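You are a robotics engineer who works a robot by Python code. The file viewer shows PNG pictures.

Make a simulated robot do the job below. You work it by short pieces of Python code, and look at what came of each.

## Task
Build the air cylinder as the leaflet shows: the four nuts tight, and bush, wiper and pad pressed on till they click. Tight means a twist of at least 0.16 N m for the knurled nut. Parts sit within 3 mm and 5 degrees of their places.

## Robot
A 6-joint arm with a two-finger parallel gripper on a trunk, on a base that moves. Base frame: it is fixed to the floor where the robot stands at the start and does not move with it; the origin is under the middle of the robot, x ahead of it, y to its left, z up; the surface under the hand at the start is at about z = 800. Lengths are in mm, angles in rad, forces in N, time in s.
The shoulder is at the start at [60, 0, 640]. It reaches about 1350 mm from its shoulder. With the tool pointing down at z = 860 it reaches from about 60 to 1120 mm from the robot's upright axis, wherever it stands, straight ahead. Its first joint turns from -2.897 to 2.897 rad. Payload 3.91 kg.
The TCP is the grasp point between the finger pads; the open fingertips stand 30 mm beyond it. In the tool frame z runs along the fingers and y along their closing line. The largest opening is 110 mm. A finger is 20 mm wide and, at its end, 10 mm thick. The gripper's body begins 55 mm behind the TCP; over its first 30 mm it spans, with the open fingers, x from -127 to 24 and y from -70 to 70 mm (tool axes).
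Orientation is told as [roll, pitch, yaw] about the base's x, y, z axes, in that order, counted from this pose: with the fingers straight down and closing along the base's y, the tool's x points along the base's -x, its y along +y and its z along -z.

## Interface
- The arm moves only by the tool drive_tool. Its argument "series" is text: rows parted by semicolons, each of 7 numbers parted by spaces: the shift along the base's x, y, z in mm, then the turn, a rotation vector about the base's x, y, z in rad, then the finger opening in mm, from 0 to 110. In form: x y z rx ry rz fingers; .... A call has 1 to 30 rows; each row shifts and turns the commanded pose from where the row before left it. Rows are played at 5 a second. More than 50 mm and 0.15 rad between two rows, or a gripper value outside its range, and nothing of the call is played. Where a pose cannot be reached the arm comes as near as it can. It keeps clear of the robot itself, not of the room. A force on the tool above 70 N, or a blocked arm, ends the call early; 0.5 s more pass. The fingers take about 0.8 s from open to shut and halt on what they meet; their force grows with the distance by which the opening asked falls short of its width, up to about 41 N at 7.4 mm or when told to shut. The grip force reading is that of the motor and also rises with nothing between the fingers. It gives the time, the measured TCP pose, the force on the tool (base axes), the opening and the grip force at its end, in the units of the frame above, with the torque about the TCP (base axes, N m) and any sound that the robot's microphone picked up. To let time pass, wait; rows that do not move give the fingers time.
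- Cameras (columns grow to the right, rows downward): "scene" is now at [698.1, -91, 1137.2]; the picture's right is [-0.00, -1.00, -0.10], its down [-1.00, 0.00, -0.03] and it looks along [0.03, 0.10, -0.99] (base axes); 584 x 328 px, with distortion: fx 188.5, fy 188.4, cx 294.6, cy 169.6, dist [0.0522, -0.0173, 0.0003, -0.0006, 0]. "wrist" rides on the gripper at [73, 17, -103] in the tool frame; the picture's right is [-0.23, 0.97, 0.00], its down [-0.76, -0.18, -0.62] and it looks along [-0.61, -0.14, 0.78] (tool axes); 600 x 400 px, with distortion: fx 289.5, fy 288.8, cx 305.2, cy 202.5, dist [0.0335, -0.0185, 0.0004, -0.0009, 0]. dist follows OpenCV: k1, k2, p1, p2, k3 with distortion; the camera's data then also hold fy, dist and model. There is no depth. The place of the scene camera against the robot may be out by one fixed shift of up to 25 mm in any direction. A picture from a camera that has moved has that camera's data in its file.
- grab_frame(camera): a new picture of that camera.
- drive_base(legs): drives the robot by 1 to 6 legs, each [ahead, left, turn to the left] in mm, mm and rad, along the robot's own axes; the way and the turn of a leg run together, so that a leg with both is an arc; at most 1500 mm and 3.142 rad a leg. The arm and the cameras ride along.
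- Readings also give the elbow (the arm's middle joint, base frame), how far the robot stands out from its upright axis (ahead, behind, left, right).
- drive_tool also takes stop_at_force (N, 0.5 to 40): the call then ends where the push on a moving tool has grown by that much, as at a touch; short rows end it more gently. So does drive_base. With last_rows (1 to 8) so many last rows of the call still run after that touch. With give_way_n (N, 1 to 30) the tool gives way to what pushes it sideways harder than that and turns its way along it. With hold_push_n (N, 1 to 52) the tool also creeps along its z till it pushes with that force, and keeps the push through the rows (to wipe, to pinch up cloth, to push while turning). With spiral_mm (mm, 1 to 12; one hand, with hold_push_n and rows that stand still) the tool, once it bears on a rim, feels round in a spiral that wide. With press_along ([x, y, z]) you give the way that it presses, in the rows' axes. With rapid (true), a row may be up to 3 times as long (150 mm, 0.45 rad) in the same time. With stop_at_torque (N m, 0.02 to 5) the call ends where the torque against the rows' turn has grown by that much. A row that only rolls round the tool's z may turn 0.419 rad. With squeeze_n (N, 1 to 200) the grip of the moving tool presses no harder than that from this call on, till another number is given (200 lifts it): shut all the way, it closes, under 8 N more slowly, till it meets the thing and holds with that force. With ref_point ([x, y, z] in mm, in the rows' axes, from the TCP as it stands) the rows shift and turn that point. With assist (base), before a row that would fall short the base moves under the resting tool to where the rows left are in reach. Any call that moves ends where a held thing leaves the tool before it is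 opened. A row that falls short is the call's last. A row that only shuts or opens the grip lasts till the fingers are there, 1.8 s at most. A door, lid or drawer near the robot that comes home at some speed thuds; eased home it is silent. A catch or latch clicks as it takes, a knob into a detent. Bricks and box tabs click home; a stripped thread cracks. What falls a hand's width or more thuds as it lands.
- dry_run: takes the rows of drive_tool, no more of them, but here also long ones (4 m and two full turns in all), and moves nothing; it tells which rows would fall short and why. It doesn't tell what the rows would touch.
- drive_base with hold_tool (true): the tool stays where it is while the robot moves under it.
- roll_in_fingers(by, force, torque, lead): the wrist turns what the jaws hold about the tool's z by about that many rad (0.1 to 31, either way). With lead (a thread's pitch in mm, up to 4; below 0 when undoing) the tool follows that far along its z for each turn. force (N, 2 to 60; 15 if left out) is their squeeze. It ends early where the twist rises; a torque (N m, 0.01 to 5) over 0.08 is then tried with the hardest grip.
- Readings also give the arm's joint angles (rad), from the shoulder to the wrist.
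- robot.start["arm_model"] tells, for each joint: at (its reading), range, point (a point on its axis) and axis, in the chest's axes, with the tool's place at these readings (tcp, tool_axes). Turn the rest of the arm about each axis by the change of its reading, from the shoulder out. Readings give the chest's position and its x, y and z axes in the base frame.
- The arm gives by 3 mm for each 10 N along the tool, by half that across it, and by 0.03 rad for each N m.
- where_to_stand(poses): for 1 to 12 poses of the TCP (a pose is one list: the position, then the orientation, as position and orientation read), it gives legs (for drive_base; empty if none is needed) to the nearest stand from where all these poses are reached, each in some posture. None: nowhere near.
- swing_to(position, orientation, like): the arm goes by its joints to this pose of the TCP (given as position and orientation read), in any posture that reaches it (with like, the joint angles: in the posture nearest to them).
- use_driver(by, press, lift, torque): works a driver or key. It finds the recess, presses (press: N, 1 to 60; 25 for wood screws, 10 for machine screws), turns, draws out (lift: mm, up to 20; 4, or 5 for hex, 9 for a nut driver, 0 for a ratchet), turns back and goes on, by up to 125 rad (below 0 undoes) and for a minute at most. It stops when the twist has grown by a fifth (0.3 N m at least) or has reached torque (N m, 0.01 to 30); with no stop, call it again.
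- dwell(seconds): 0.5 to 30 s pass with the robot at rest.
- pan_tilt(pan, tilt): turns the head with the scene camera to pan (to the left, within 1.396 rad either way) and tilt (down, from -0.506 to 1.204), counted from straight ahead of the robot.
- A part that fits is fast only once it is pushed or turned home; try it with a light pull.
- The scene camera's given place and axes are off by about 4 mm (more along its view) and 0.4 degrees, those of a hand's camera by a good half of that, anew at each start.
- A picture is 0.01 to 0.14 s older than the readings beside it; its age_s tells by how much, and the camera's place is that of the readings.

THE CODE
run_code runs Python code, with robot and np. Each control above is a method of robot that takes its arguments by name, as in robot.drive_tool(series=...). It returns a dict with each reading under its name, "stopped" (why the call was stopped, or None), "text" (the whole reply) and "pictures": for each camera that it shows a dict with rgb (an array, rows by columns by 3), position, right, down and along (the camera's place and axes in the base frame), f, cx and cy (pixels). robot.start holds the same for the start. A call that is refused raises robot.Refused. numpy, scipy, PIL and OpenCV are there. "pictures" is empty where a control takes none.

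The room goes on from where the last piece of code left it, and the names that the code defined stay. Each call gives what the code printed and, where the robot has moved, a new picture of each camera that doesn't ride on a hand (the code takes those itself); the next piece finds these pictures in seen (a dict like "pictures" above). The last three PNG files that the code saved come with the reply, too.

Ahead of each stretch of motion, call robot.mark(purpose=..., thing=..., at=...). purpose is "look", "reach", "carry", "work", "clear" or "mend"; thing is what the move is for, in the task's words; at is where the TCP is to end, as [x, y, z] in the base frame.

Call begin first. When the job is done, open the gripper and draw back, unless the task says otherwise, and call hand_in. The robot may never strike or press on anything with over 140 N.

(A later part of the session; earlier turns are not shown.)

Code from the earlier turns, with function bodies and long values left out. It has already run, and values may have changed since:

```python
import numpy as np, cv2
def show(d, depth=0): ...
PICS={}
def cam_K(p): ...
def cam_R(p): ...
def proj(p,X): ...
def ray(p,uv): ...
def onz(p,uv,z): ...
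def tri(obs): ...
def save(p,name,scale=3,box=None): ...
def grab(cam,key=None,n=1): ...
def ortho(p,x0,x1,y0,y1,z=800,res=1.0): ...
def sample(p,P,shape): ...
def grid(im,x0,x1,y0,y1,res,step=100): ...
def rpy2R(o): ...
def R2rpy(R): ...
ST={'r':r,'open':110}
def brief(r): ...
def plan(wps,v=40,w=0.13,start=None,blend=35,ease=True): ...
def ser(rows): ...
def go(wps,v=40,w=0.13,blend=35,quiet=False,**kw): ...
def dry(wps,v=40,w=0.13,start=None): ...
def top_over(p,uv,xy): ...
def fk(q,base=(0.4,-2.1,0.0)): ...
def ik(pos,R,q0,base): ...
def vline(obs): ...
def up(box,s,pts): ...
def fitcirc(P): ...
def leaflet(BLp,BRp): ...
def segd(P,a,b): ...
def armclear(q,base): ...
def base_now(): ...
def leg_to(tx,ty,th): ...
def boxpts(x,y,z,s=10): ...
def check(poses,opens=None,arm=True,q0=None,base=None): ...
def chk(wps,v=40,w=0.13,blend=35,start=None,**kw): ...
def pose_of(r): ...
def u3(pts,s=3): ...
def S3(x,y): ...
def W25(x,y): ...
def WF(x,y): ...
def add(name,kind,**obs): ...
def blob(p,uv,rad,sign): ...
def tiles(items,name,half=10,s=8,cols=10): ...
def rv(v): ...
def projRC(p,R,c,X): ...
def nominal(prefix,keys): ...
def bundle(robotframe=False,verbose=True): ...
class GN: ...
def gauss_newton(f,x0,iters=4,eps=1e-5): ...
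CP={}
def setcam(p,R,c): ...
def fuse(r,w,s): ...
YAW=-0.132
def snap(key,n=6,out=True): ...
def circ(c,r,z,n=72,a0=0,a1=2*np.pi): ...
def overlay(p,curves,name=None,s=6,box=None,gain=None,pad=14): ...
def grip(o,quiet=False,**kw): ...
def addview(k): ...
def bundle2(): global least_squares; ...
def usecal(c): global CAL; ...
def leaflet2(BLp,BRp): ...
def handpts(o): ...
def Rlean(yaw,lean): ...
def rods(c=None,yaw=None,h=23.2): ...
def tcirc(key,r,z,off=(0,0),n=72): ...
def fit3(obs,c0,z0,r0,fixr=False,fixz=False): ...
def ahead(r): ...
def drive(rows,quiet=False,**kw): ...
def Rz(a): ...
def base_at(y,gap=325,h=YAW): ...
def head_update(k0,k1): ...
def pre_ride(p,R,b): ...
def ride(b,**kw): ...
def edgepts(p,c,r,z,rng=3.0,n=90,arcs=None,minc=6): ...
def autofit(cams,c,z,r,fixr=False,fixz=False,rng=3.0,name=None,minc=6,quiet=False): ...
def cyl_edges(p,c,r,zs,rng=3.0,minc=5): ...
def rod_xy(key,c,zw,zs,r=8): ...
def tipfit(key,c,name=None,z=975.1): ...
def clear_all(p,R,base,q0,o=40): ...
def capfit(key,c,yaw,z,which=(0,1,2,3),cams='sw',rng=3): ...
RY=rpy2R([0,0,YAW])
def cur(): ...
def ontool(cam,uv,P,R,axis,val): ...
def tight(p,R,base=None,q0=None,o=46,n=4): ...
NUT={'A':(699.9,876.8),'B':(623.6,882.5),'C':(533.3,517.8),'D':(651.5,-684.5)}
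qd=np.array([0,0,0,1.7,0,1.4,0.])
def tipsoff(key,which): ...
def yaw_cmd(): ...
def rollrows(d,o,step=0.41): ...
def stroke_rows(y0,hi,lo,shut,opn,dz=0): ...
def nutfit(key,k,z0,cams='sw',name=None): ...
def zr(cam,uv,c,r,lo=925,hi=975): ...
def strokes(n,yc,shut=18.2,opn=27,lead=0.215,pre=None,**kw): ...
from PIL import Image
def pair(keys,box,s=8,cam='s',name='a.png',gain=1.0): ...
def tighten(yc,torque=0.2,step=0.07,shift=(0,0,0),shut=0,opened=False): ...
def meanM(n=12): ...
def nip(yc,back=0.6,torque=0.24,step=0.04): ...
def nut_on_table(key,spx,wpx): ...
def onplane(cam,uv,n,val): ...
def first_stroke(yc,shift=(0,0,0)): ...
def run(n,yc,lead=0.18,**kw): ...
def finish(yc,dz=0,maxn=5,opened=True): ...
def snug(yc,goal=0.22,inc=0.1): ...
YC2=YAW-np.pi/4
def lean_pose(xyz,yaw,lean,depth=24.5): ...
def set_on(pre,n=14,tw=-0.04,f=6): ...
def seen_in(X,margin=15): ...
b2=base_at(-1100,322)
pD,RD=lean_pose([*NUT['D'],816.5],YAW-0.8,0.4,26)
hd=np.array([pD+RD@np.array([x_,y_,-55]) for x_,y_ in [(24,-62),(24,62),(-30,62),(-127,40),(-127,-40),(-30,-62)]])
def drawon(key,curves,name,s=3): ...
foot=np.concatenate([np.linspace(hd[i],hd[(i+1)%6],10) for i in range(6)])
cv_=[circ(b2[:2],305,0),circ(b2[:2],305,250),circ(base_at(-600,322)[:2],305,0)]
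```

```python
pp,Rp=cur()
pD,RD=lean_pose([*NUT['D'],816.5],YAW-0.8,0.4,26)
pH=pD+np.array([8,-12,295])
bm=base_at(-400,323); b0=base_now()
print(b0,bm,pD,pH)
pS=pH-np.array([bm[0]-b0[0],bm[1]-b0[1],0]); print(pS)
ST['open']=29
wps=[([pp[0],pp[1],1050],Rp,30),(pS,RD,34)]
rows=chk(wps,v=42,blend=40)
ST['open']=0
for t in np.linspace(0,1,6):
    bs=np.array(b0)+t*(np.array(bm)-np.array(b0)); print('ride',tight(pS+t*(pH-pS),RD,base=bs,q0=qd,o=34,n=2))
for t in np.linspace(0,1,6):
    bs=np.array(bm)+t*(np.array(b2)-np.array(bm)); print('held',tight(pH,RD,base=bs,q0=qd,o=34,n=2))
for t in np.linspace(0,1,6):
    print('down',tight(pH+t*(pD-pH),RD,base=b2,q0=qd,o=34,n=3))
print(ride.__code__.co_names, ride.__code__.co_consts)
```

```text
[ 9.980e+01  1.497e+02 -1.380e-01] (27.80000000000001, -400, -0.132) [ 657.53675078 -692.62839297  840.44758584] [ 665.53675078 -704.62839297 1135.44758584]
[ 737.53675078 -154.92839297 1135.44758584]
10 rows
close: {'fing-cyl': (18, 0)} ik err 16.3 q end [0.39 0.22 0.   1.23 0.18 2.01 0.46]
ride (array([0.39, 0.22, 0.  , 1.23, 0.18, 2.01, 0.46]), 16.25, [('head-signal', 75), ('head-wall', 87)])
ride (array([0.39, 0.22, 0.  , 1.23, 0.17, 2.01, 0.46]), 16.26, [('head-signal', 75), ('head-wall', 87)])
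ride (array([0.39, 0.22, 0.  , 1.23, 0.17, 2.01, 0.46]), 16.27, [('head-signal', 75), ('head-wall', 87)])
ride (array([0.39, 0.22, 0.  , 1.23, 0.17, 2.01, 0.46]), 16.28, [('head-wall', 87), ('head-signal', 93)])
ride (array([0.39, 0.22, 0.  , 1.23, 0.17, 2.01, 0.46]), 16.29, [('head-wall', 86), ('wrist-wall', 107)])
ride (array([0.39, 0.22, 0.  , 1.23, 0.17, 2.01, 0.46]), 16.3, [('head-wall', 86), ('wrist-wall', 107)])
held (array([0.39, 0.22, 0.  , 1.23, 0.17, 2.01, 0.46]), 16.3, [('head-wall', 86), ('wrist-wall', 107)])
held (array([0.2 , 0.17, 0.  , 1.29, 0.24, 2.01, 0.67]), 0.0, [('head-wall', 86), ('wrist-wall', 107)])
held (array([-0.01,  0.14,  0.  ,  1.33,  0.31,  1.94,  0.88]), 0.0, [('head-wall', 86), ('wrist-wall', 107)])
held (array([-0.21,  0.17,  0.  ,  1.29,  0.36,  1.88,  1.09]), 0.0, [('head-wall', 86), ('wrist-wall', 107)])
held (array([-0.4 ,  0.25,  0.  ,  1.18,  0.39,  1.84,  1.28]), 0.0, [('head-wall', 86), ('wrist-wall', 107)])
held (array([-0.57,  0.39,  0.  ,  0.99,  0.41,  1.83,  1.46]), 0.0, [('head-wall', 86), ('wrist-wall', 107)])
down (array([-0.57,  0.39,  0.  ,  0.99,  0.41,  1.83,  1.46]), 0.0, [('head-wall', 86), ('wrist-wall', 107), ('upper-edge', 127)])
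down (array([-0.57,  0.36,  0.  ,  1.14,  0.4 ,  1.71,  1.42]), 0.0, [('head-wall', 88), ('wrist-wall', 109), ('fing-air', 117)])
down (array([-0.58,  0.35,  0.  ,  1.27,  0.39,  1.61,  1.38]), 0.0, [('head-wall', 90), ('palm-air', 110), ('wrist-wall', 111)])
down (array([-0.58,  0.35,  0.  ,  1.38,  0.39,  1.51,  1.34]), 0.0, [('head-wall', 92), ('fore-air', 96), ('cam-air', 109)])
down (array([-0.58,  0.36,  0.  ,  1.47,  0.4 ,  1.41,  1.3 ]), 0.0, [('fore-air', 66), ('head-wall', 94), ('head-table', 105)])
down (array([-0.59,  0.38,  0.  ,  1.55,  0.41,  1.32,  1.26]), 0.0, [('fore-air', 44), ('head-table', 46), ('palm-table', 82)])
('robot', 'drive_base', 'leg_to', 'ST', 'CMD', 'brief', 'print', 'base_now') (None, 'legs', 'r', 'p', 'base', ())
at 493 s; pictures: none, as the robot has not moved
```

```python
RV=rpy2R([0,0.15,YAW-0.8])
ST['open']=29
wps=[([pp[0],pp[1],1050],Rp,30),(pS,RV,34)]
rows=chk(wps,v=42,blend=40)
ST['open']=0
print(tight(pS,RV,o=34,n=2),tight(pH,RV,base=bm,q0=qd,o=34,n=2),tight(pH,RV,base=b2,q0=qd,o=34,n=2))
robot.mark(purpose="clear",thing="knurled nut",at=[float(pp[0]),float(pp[1]),1050])
grip(29,quiet=True)
robot.mark(purpose="reach",thing="knurled nut",at=[float(v_) for v_ in pD])
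r=go(wps,v=42,blend=40)
r=ride(bm)
P,R=snap('86')
drawon('s86',[circ(b2[:2],305,0),circ(b2[:2],305,250),foot],'s.png')
```

```text
10 rows
close: {'fing-cyl': (18, 0)} ik err 0.0 q end [0.36 0.17 0.   1.27 0.06 1.84 0.45]
(array([0.36, 0.17, 0.  , 1.27, 0.06, 1.84, 0.45]), 0.0, [('fing-signal', 94), ('head-signal', 106)]) (array([0.37, 0.17, 0.  , 1.27, 0.06, 1.84, 0.45]), 0.0, [('head-wall', 107), ('fing-air', 130)]) (array([-0.63,  0.38,  0.  ,  0.98,  0.15,  1.81,  1.47]), 0.0, [('head-wall', 107), ('fing-air', 130)])
t 497.0 pos [738.5, -153.5, 1131.9] ori [0.006, 0.152, -0.93] F [0.2, 0.8, 0.2] M [-0.02, 0.0, 0.01] w 33.2 g 0.1 stop None
    joint angles: [0.354, 0.155, 0.0, 1.281, 0.073, 1.836, 0.454]
    joints allow a turn about the tool's z of: [2.269, -3.142]
    actual-cmd [ 1.   1.4 -3.5] [ 0.0051 -0.0036  0.0011]
t 500.0 pos [670.9, -691.7, 1133.9] ori [0.01, 0.152, -0.92] F [-0.3, -0.4, 0.1] M [0.01, 0.01, -0.02] w 33.2 g 0.1 stop None
    joint angles: [0.351, 0.154, 0.0, 1.279, 0.073, 1.838, 0.457]
base [ 2.810e+01 -3.963e+02 -1.230e-01]
fused [ 671.74 -690.78 1133.55] [ 0.008   0.1527 -0.9198]
at 500 s; pictures: scene, w.png, s.png
```

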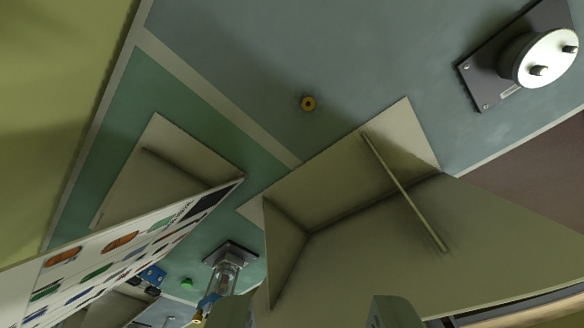

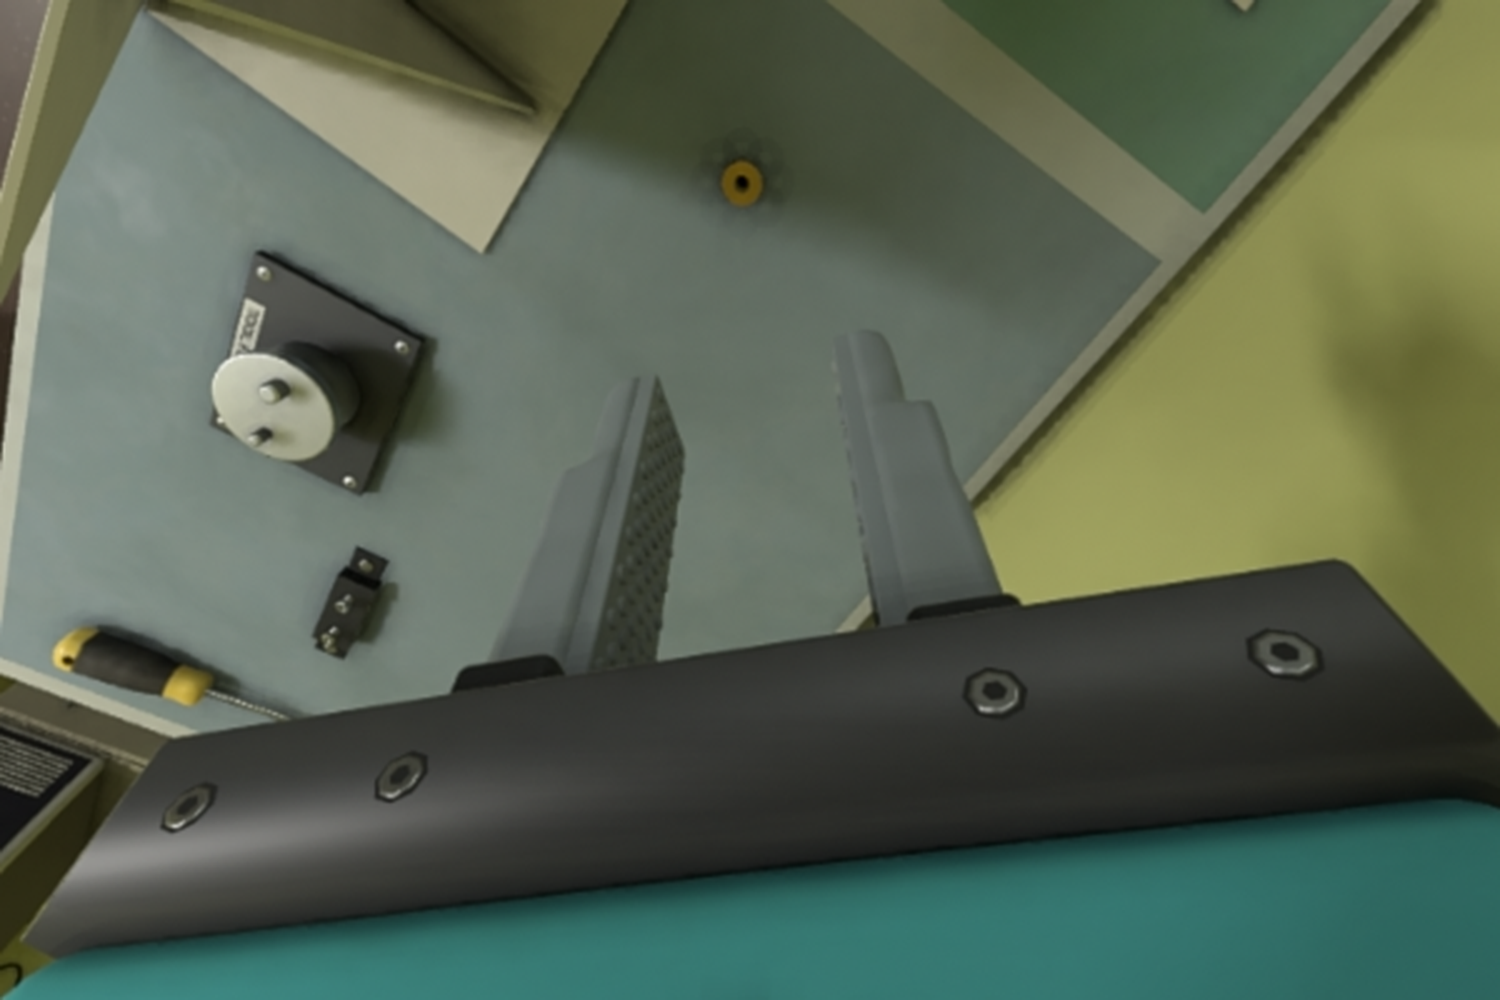

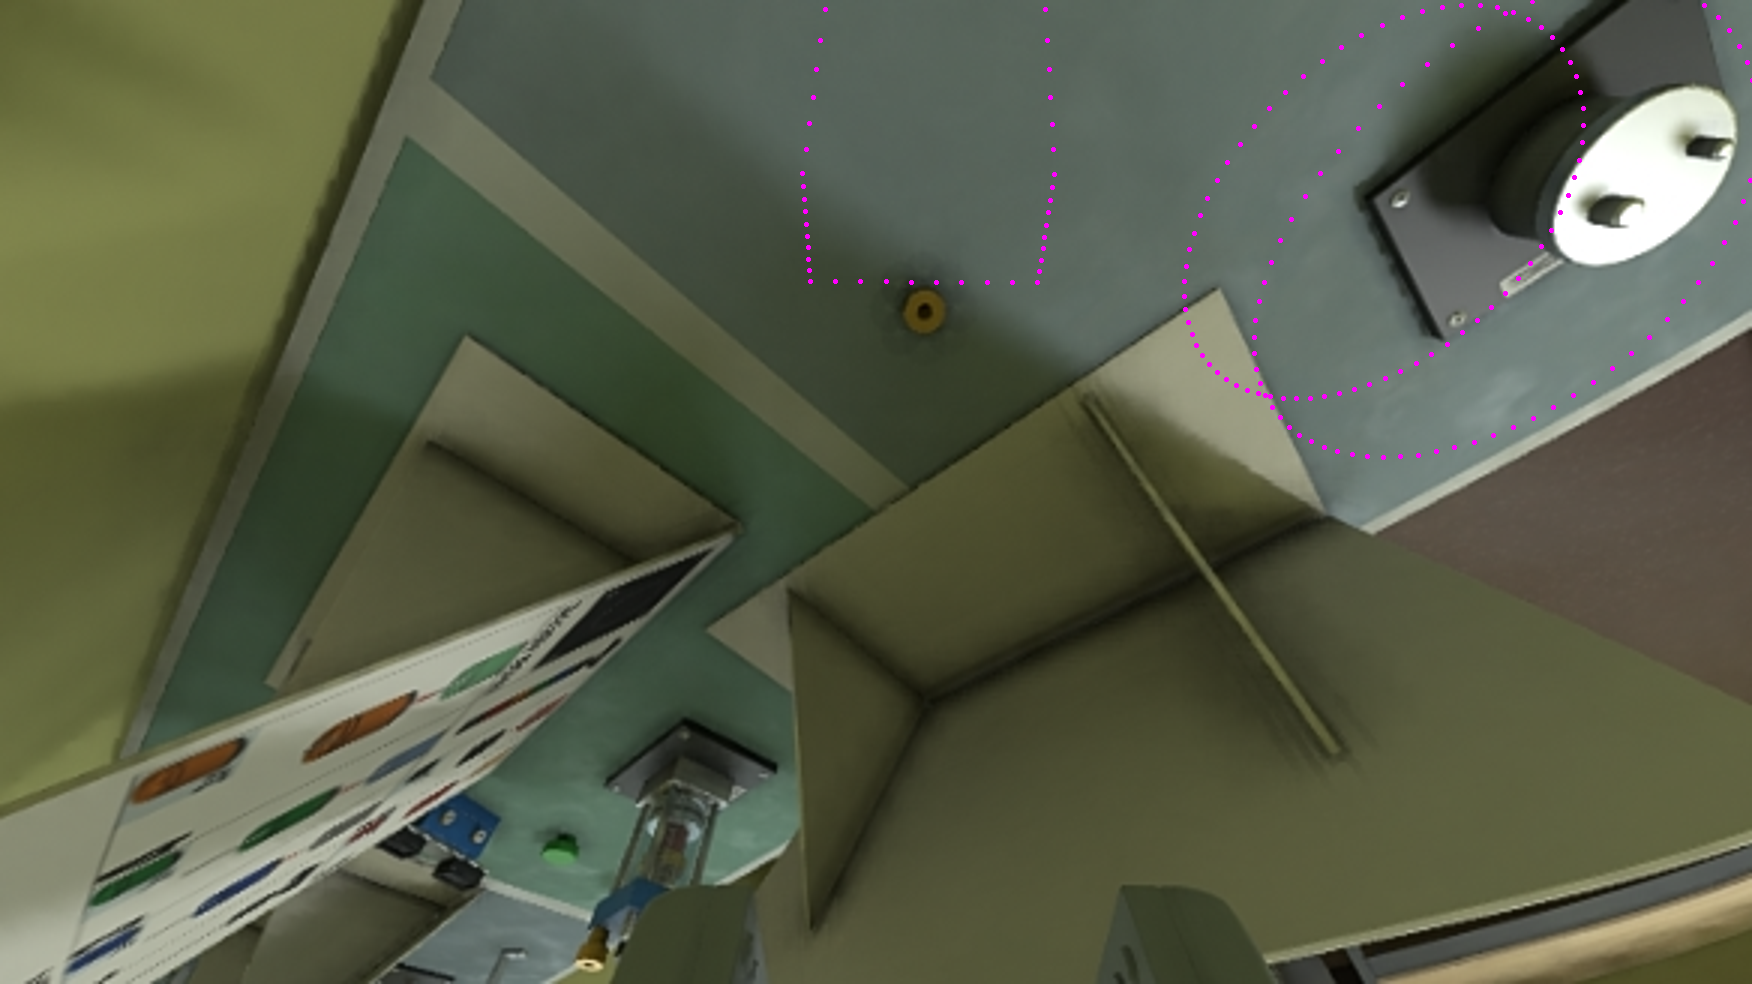

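```python
print('bench corner',onz(CP['w86'],W25(2,665),800)[0].round(), onz(CP['w86'],W25(170,738),800)[0].round(), 'edge',onz(CP['s86'],S3(1372,533),800)[0].round(),onz(CP['s86'],S3(1750,330),800)[0].round())
nD=tri([(CP['s86'],S3(924,312)),(CP['w86'],W25(741,183))]); print(nD)
import cv2
gx,gy=np.meshgrid(np.arange(500,-900,-5.),np.arange(-300,-1900,-5.),indexing='ij')
G=np.stack([gx.ravel(),gy.ravel(),np.zeros(gx.size)],1)
want=(np.abs(G[:,0]-(82+0.133*G[:,1]))<305)&(G[:,1]<-700)&(G[:,1]>-1405)
cand=[]
for k,c in CP.items():
    C=c['position']; d=G-C; ok=(d@c['along'])/np.linalg.norm(d,axis=1)>0.42
    t=(C[2]-800)/C[2]; Hh=C+t*d
    ok&=~((Hh[:,0]>404+0.133*Hh[:,1])&(Hh[:,1]>-1200))
    if ok.sum()==0: continue
    uv=np.full((len(G),2),-1.); uv[ok]=proj(c,G[ok]); h,w=c['rgb'].shape[:2]
    ok&=(uv[:,0]>0)&(uv[:,0]<w-1)&(uv[:,1]>0)&(uv[:,1]<(h-1 if k[0]=='s' else 260))
    cand.append(((ok&want).sum()/want.sum(),k,uv,ok))
cand.sort(key=lambda t:-t[0]); print([(k,round(f_,2)) for f_,k,_,_ in cand[:12]])
ims=[]
for f_,k,uv,ok in cand[:8]:
    m=cv2.remap(CP[k]['rgb'],uv[:,0].reshape(gx.shape).astype(np.float32),uv[:,1].reshape(gx.shape).astype(np.float32),cv2.INTER_LINEAR)
    m=np.clip(m*1.6,0,255).astype(np.uint8); m[~ok.reshape(gx.shape)]=0
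    cv2.circle(m,(int((-300-b2[1])/5),int((500-b2[0])/5)),61,(255,0,255),1); cv2.putText(m,k,(5,20),0,0.6,(255,255,255),1); ims.append(m)
Image.fromarray(np.vstack([np.hstack(ims[:4]),np.hstack(ims[4:8])])).resize((1792,784)).save('a.png')
```

```text
bench corner [  248. -1269.   800.] [  378. -1300.   800.] edge [ 302. -748.  800.] [ 274. -947.  800.]
(array([ 650.45096086, -683.65738788,  819.58791983]), [0.39, 0.39])
[('w83', np.float64(0.52)), ('s12', np.float64(0.22)), ('s8', np.float64(0.22)), ('s7', np.float64(0.2)), ('s19', np.float64(0.18)), ('s22', np.float64(0.16)), ('s21', np.float64(0.12)), ('s23', np.float64(0.12)), ('w81', np.float64(0.04)), ('w46', np.float64(0.03)), ('w82', np.float64(0.03)), ('w47', np.float64(0.03))]
at 500 s; pictures: a.png
```

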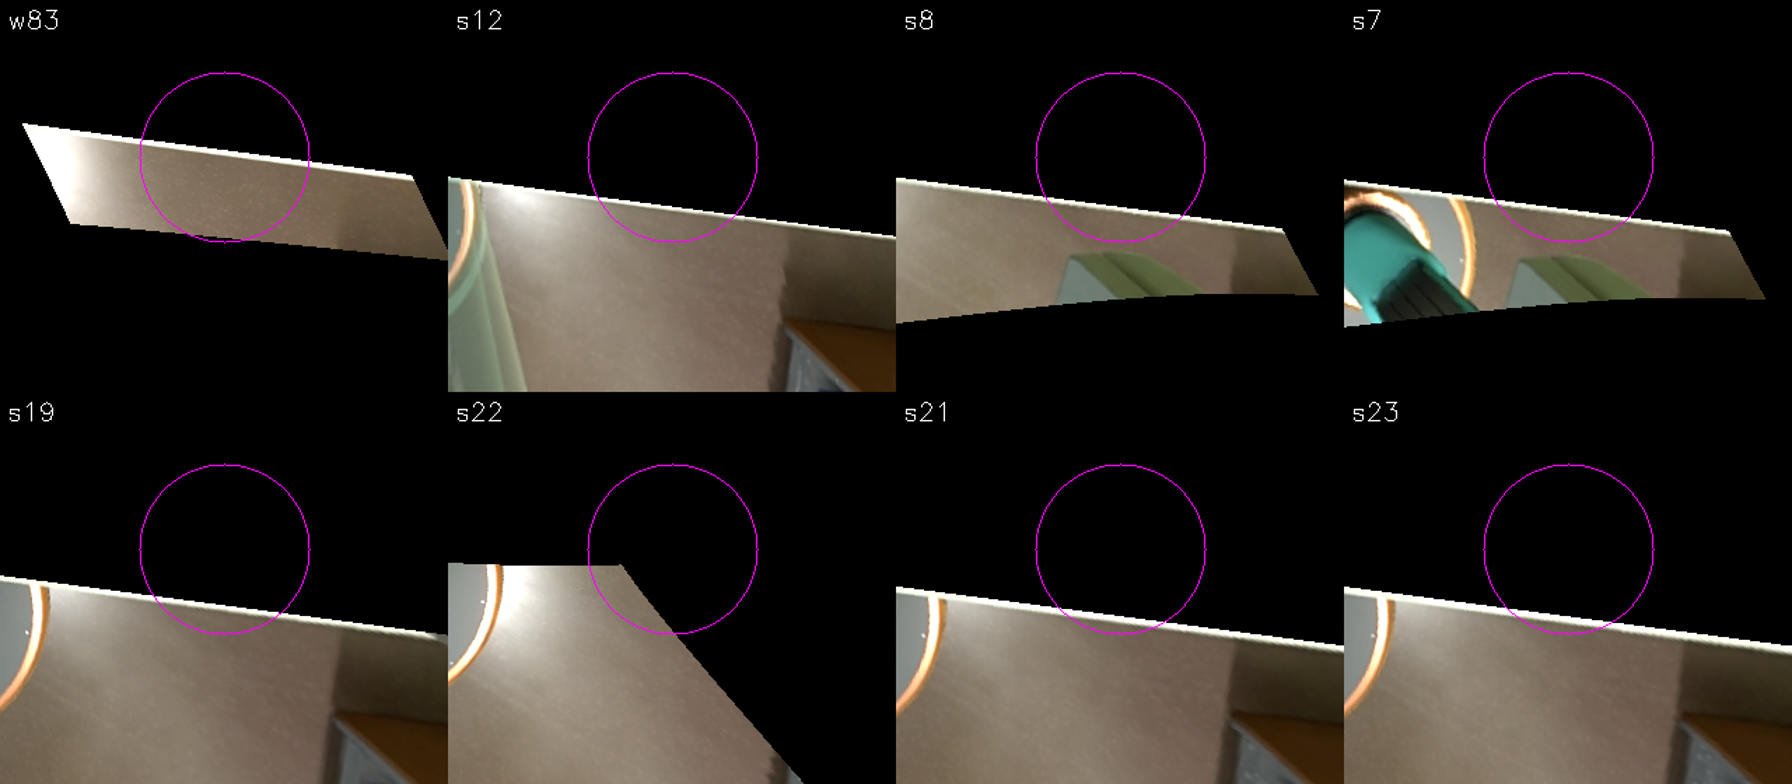

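```python
b2=base_at(-1100,326)
r=ride(b2,hold_tool=True)
print(r['stopped'])
P,R=snap('87',out=False); print(P,R2rpy(R))
nD2=tri([(CP['s86'],S3(924,312)),(CP['w86'],W25(741,183))])[0]
pD,RD=lean_pose([651,-684,816.5],YAW-0.8,0.4,26)
pL=pD-RD[:,2]*15+np.array([0,0,28])
wps=[(pL+[3,-4,90],rpy2R([0,0.37,YAW-0.8]),34),(pL,RD,34)]
rows=chk(wps,v=36)
print(tight(pL,RD,o=34,n=3),tight(pD,RD,o=34,n=3))
```

```text
t 514.7 pos [672.6, -688.8, 1132.3] ori [0.002, 0.148, -0.923] F [0.5, 0.1, 0.3] M [0.0, 0.01, -0.01] w 33.2 g 0.0 stop None
    joint angles: [-0.649, 0.408, 0.0, 0.923, 0.152, 1.82, 1.471]
base [-6.930e+01 -1.099e+03 -1.400e-01]
None
fused [ 673.02 -688.14 1132.71] [ 0.0021  0.1484 -0.9233]
[ 673.0214875  -688.13960914 1132.7107026 ] [ 0.00207761  0.1483857  -0.92327226]
9 rows
close: {'ARM-air': (51, 8)} ik err 0.0 q end [-0.59  0.37  0.    1.48  0.4   1.39  1.29]
(array([-0.59,  0.37,  0.  ,  1.48,  0.4 ,  1.39,  1.29]), 0.0, [('fore-air', 60), ('head-table', 88), ('head-wall', 92)]) (array([-0.59,  0.39,  0.  ,  1.54,  0.41,  1.32,  1.26]), 0.0, [('fore-air', 43), ('head-table', 46), ('palm-table', 82)])
at 515 s; pictures: scene
```

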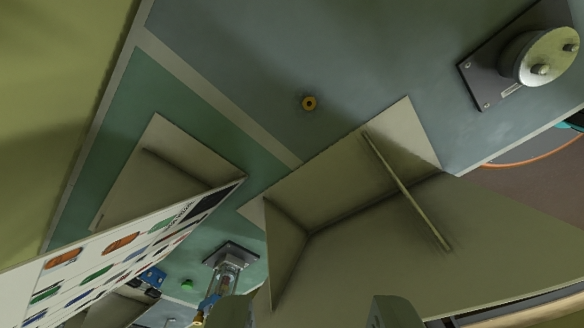

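```python
r=go(wps,v=36)
P,R=snap('88')
```

```text
t 517.2 pos [660.0, -696.7, 882.0] ori [-0.002, 0.399, -0.931] F [-0.3, 0.3, 0.5] M [-0.02, 0.01, -0.01] w 33.2 g 0.0 stop None
    joint angles: [-0.586, 0.363, 0.0, 1.482, 0.398, 1.391, 1.286]
    joints allow a turn about the tool's z of: [1.571, -4.189]
    actual-cmd [-0.5  0.1 -0.3] [-0.0019  0.0009  0.0018]
fused [ 660.72 -696.91  881.45] [-0.0024  0.4002 -0.9302]
at 517 s; pictures: scene, s.png, w.png
```

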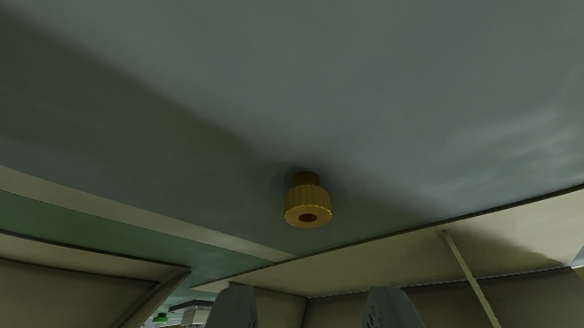

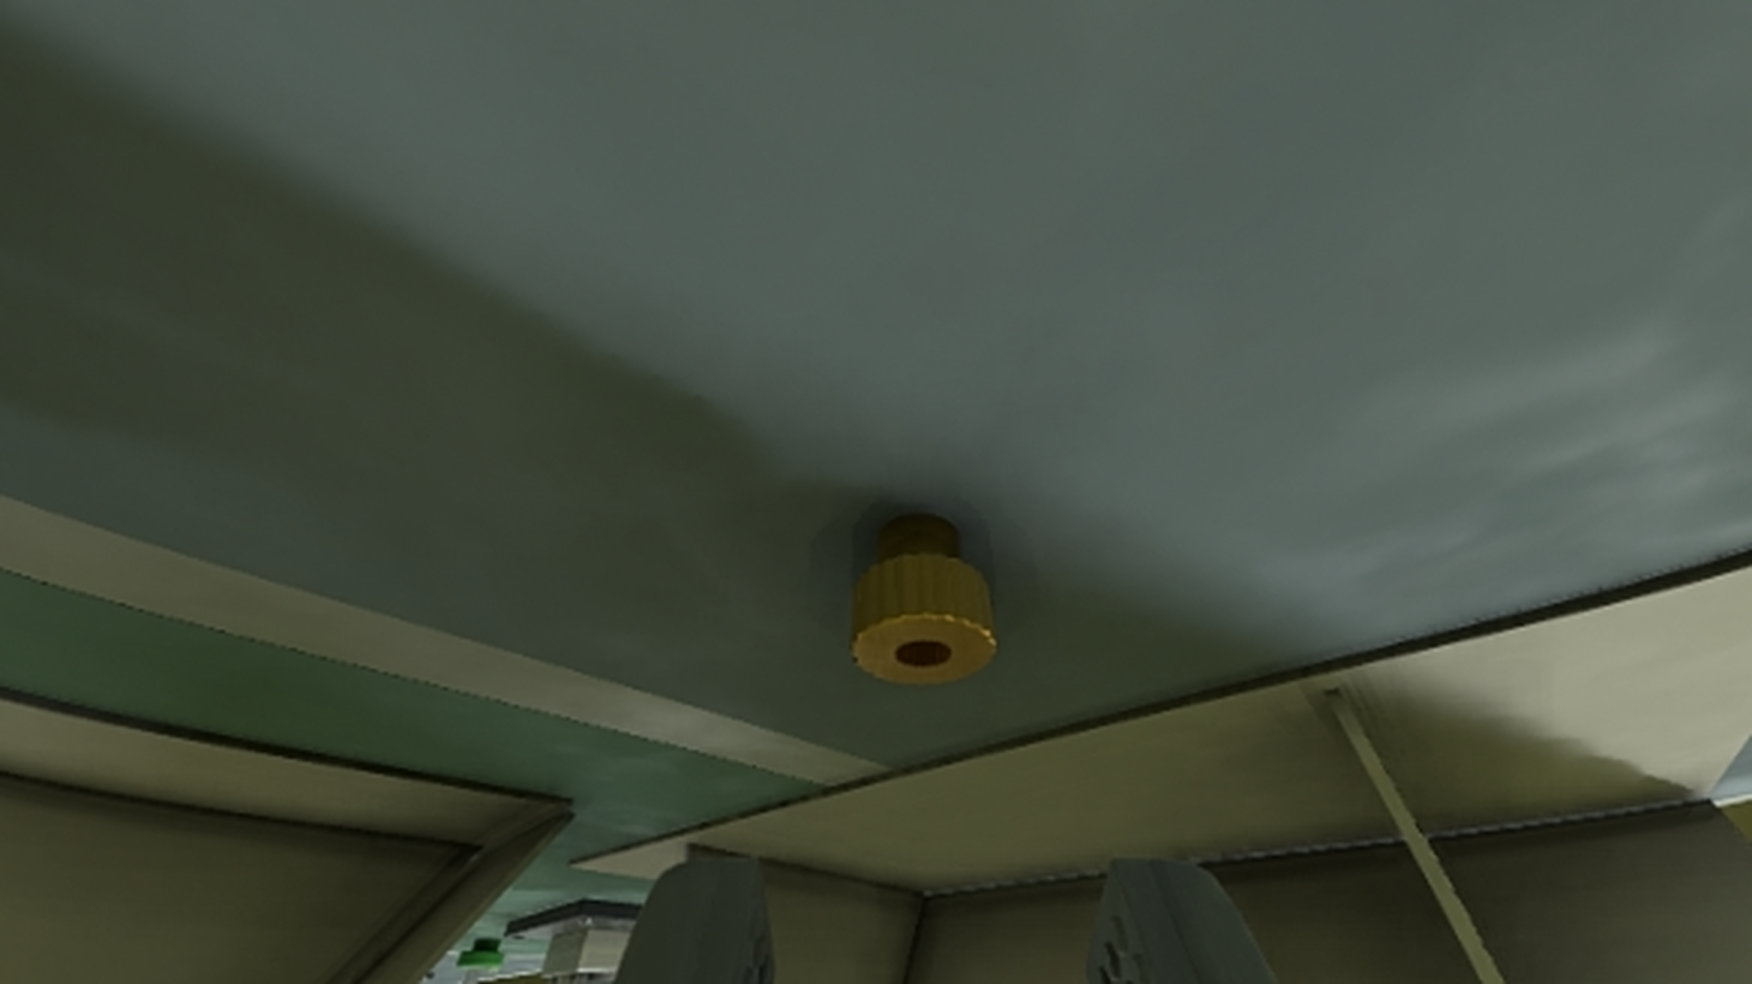

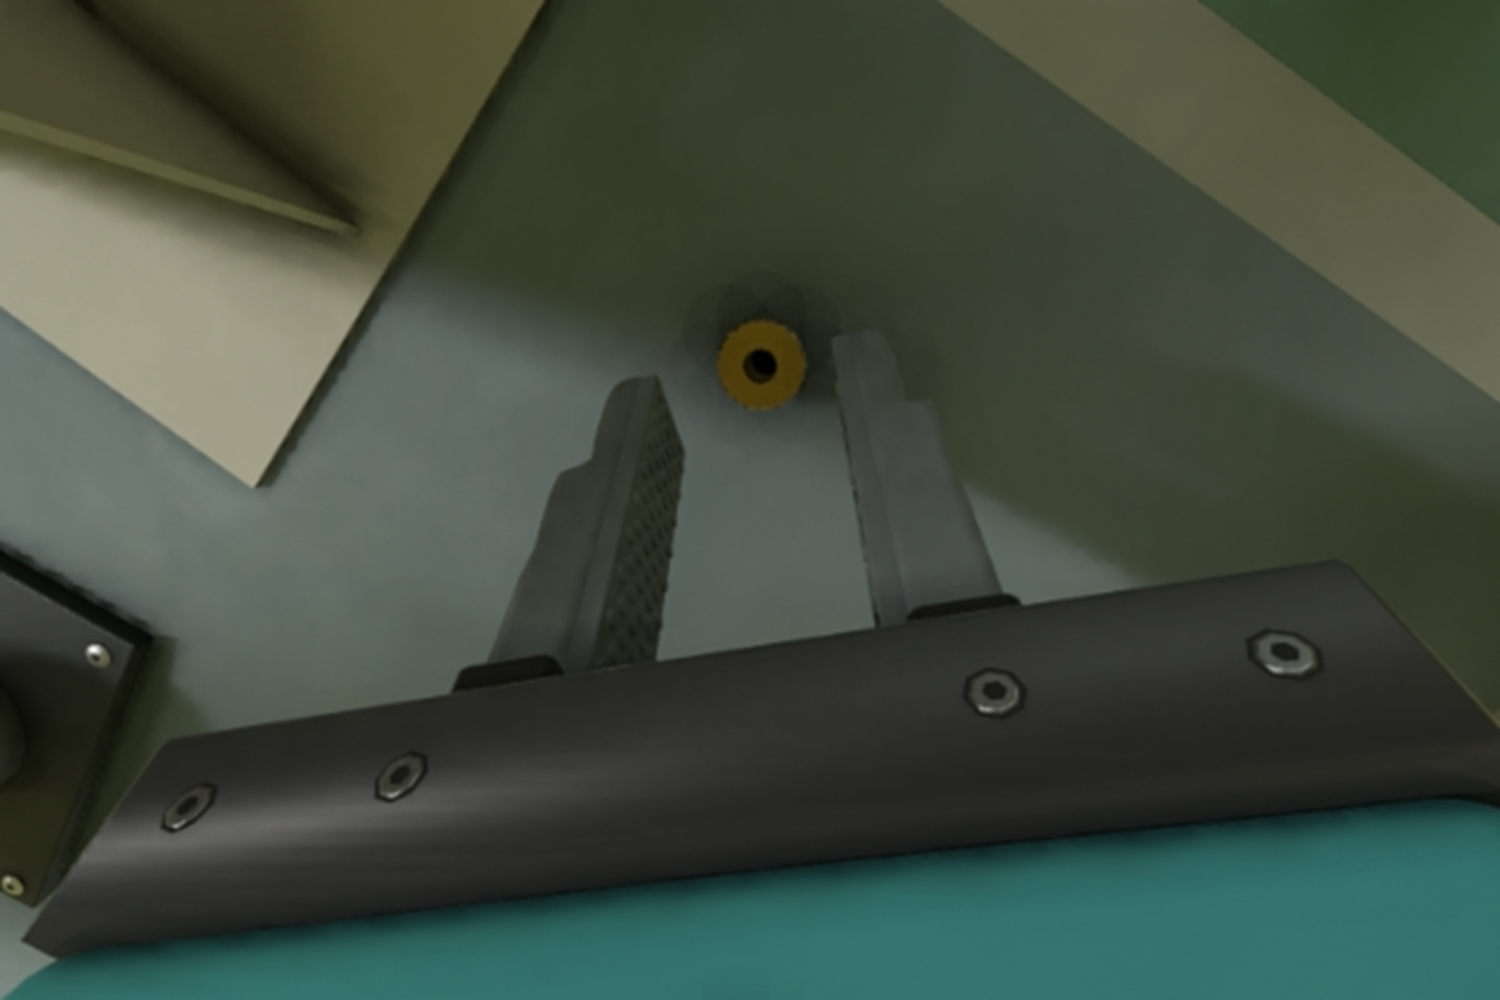

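```python
nD=nut_on_table('88',(923,653),(760,365))
pD,RD=lean_pose([nD[0],nD[1],816.5],YAW-0.8,0.4,24.5)
r=go([(pD,RD,28)],v=22,stop_at_force=8)
P,R=snap('89',out=False); print(P,R2rpy(R))
b=autofit([('w89',None)],nD[:2],821.6,4.15,fixz=True,name=None,rng=2); print(R.T@(np.array([b[0],b[1],816.5])-P))
save(CP['w89'],'w.png',2.5); save(CP['s89'],'s.png',3)
```

```text
fit [ 650.85 -685.18  821.78    4.09] med 0.1 [90, 90]
t 520.4 pos [656.4, -695.8, 839.7] ori [0.003, 0.403, -0.926] F [-0.2, -0.7, -0.9] M [0.0, 0.01, 0.0] w 28.5 g 0.0 stop None
    joint angles: [-0.588, 0.374, 0.0, 1.545, 0.41, 1.318, 1.255]
    joints allow a turn about the tool's z of: [1.745, -4.189]
    actual-cmd [-0.1 -3.   0.6] [ 0.0041 -0.0004  0.0048]
fused [ 656.32 -695.27  839.43] [ 0.0031  0.4038 -0.9263]
[ 656.31849771 -695.27359949  839.42555465] [ 0.00305616  0.40377665 -0.92627497]
fit [ 650.42 -685.06  821.6     4.13] med 0.03 [90]
[ 1.76145334  1.34261554 25.68716909]
at 520 s; pictures: scene, w.png, s.png
```

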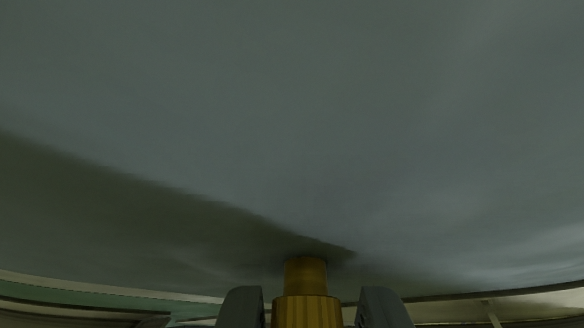

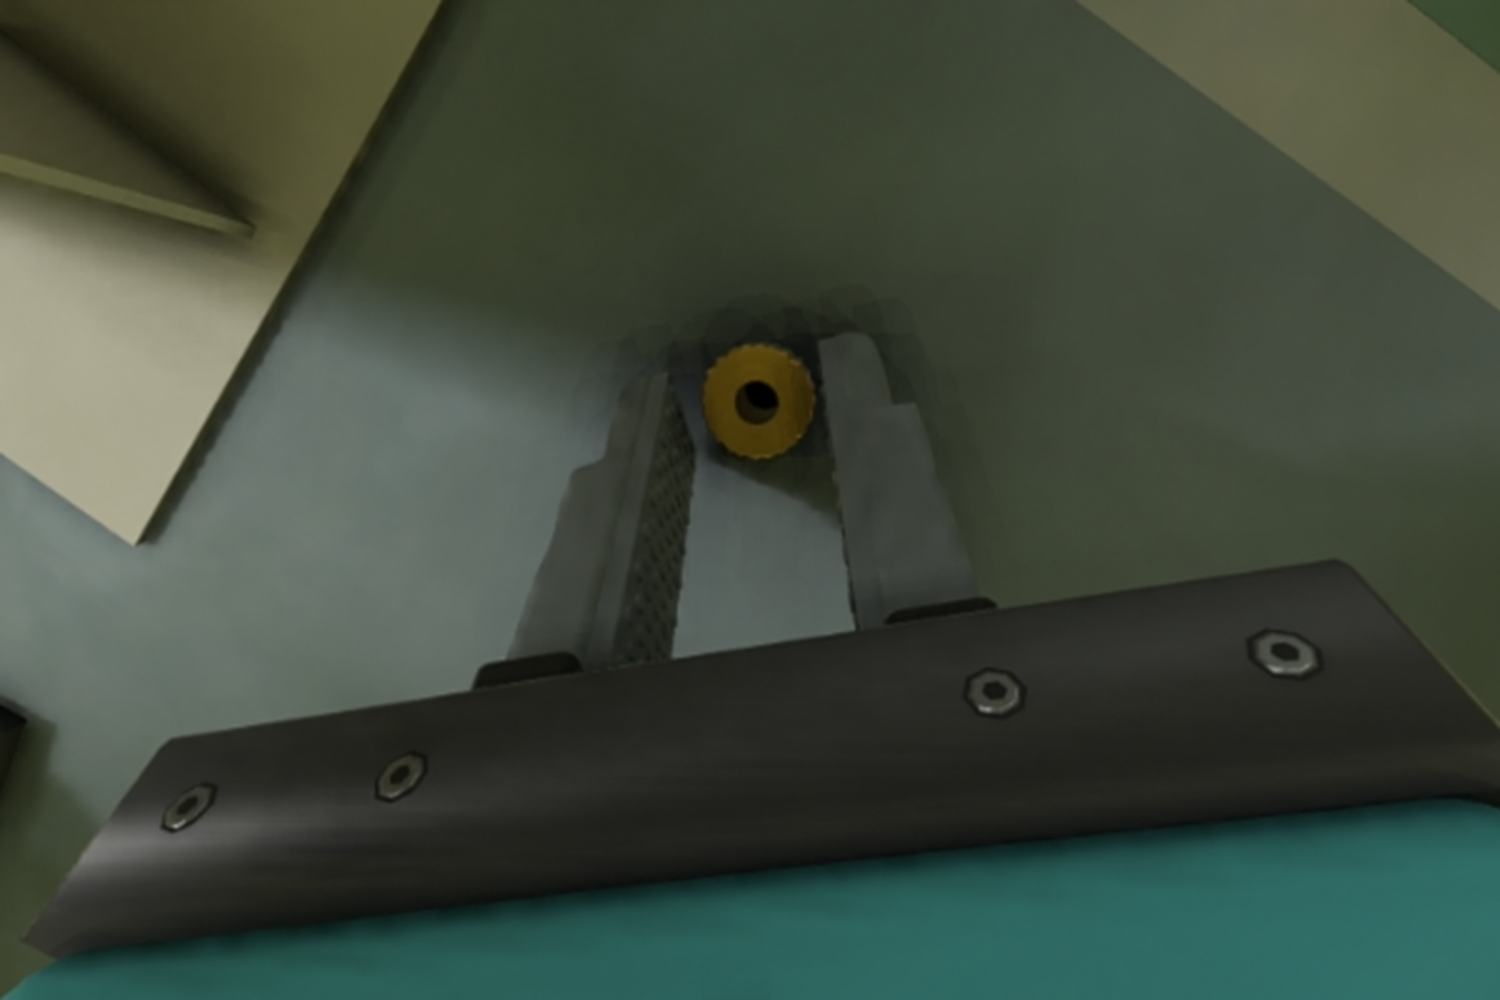

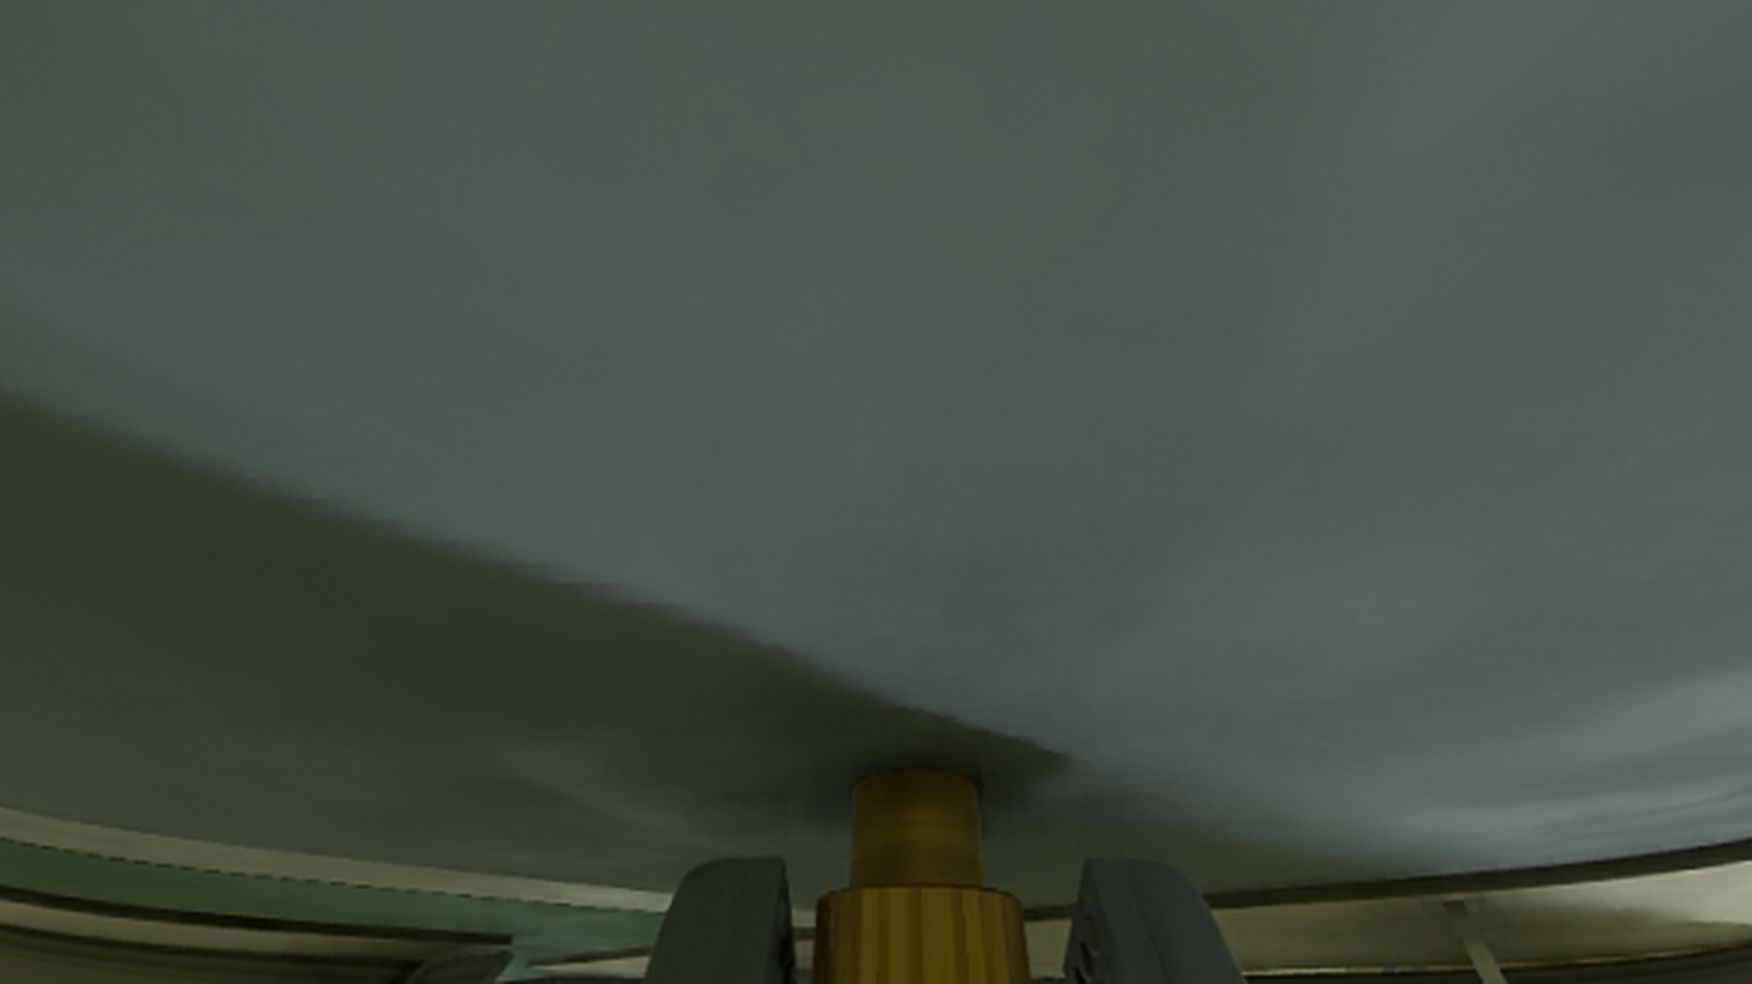

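```python
r=drive([[0.2,1.2,0,0,0,0,28],[0,0,0,0,0,0,0],[0,0,0,0,0,0,0]],squeeze_n=28)
P,R=snap('90',out=False); print(P,R2rpy(R))
b=autofit([('w90',None)],b[:2],821.6,4.15,fixz=True,name=None,rng=2)
HB=R.T@(np.array([b[0],b[1],800.1])-P); AX=R.T@np.array([0,0,1.]); print(HB,AX)
pp,_=cur()
pU=pp+np.array([4,0,290]); RU=rpy2R([0,0.15,YAW-0.8])
wps=[(pp+[2,-2,90],rpy2R([0,0.38,YAW-0.8]),0),(pU,RU,0)]
rows=chk(wps,v=38)
b0=base_now()
for yb in [-600,-550,-500]:
    b3=base_at(yb,326); sh=np.array([b3[0]-b0[0],b3[1]-b0[1],0]); print(yb,pU+sh)
    p_,R_=lean_pose([*rods()[1],955],YC2,0.4); print('  place',tight(p_,R_,base=b3,q0=qd,o=30,n=4))
    for dy in (-0.54,0.54): print('  turn',tight([*rods()[1],976],rpy2R([0,0,YC2+dy]),base=b3,q0=qd,o=27,n=4))
    print('  pad',tight([597.9,16.3,838],RY,base=b3,q0=qd,o=50,n=4))
for t in np.linspace(0,1,5):
    bs=np.array(b0)+t*(np.array(b3)-np.array(b0)); print('ride',tight(pU+t*sh,RU,base=bs,q0=qd,o=21,n=3))
```

```text
t 521.3 pos [656.0, -695.4, 839.2] ori [0.002, 0.404, -0.929] F [-0.5, 0.4, 0.1] M [0.02, -0.01, 0.02] w 20.4 g 25.2 stop None
    mean force: [-0.06, -0.52, 0.14]
    joint angles: [-0.59, 0.374, 0.0, 1.545, 0.408, 1.318, 1.258]
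    joints allow a turn about the tool's z of: [1.745, -4.189]
    actual-cmd [-0.7 -3.8  0.1] [0.0043 0.0009 0.0022]
fused [ 656.14 -694.69  838.93] [ 0.0025  0.404  -0.928 ]
[ 656.13719484 -694.69488681  838.9314552 ] [ 0.00247371  0.40404298 -0.92797363]
fit [ 649.45 -685.89  821.6     4.13] med 0.04 [90]
[-5.09475656 -0.17420402 40.05335825] [ 0.39313898  0.00227452 -0.91947625]
10 rows
close: {'ARM-air': (36, 0)} ik err 0.0 q end [-0.65  0.39  0.    0.98  0.15  1.8   1.48]
-600 [ 728.23939199 -192.63942514 1129.06599435]
  place (array([-0.65,  0.1 ,  0.  ,  1.67,  0.4 ,  1.44,  1.37]), 0.0, [('fing-cyl', 15), ('head-air', 37), ('wrist-air', 58), ('palm-air', 68)])
  turn (array([-0.79,  0.08,  0.  ,  1.66,  0.  ,  1.4 ,  2.12]), 0.0, [('fing-cyl', 13), ('head-air', 39), ('palm-cyl', 56), ('head-cyl', 76)])
  turn (array([-0.79,  0.08,  0.  ,  1.66,  0.  ,  1.4 ,  1.04]), 0.0, [('fing-cyl', 13), ('palm-cyl', 56), ('head-cyl', 76), ('palm-air', 88)])
  pad (array([-0.99,  0.43,  0.  ,  1.45,  0.  ,  1.27,  0.99]), 0.0, [('head-signal', 59), ('palm-table', 93), ('head-table', 93), ('fore-cyl', 110)])
-550 [ 734.88939199 -142.63942514 1129.06599435]
  place (array([-0.59,  0.05,  0.  ,  1.73,  0.4 ,  1.46,  1.31]), 0.0, [('fing-cyl', 15), ('head-air', 37), ('wrist-air', 58), ('palm-air', 68)])
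  turn (array([-0.73,  0.03,  0.  ,  1.72,  0.  ,  1.39,  2.06]), 0.0, [('fing-cyl', 13), ('head-air', 39), ('palm-cyl', 56), ('head-cyl', 76)])
  turn (array([-0.73,  0.03,  0.  ,  1.72,  0.  ,  1.39,  0.98]), 0.0, [('fing-cyl', 13), ('palm-cyl', 56), ('head-cyl', 76), ('palm-air', 88)])
  pad (array([-0.95,  0.36,  0.  ,  1.55,  0.  ,  1.23,  0.95]), 0.0, [('head-signal', 59), ('palm-table', 93), ('head-table', 93), ('fing-signal', 115)])
-500 [ 741.53939199  -92.63942514 1129.06599435]
  place (array([-0.52,  0.  ,  0.  ,  1.78,  0.39,  1.48,  1.24]), 0.0, [('fing-cyl', 15), ('head-air', 37), ('wrist-air', 58), ('palm-air', 68)])
  turn (array([-0.67, -0.03,  0.  ,  1.78,  0.  ,  1.39,  1.99]), 0.0, [('fing-cyl', 13), ('head-air', 39), ('palm-cyl', 56), ('head-cyl', 76)])
  turn (array([-0.67, -0.03,  0.  ,  1.78,  0.  ,  1.39,  0.91]), 0.0, [('fing-cyl', 13), ('palm-cyl', 56), ('head-cyl', 76), ('palm-air', 88)])
  pad (array([-0.91,  0.29,  0.  ,  1.65,  0.  ,  1.21,  0.91]), 0.0, [('head-signal', 59), ('palm-table', 93), ('head-table', 93), ('fing-signal', 115)])
ride (array([-0.65,  0.39,  0.  ,  0.98,  0.15,  1.8 ,  1.48]), 0.0, [('head-wall', 114), ('fing-air', 125), ('upper-edge', 135)])
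ride (array([-0.65,  0.39,  0.  ,  0.98,  0.15,  1.8 ,  1.48]), 0.0, [('fing-signal', 109), ('fing-air', 109), ('head-wall', 114)])
ride (array([-0.65,  0.39,  0.  ,  0.98,  0.15,  1.8 ,  1.48]), 0.0, [('fing-air', 93), ('head-signal', 100), ('fing-signal', 101)])
ride (array([-0.65,  0.39,  0.  ,  0.98,  0.15,  1.8 ,  1.48]), 0.0, [('fing-signal', 99), ('head-signal', 100), ('head-wall', 113)])
ride (array([-0.64,  0.39,  0.  ,  0.98,  0.15,  1.8 ,  1.48]), 0.0, [('fing-signal', 98), ('head-signal', 100), ('head-wall', 113)])
at 521 s; pictures: scene
```

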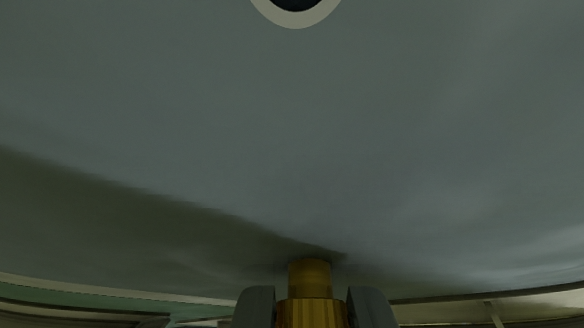

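```python
pair(['89','90'],(200,0,400,80),4,gain=1.5)
save(CP['s90'],'s.png',3); save(CP['w90'],'w.png',2.5)
print(CP['s89']['position'],CP['s90']['position'],PICS['s90']['position'] if 's90' in PICS else None)
print(ST['r']['head pan, tilt'])
for uv in [(250,0),(341,0),(296,28),(296,12)]: print(onz(CP['s90'],np.array([uv],float),800)[0].round(1))
```

```text
[ 697.87874879 -743.06105814  819.94631297] [ 697.62491009 -742.52873054  819.43899789] [ 690.9 -741.3  829.9]
[0.0, 0.45]
[ 698.9 -738.4  800. ]
[ 693.3 -742.5  800. ]
[ 695.  -739.1  800. ]
[ 695.7 -739.9  800. ]
at 521 s; pictures: a.png, s.png, w.png
```

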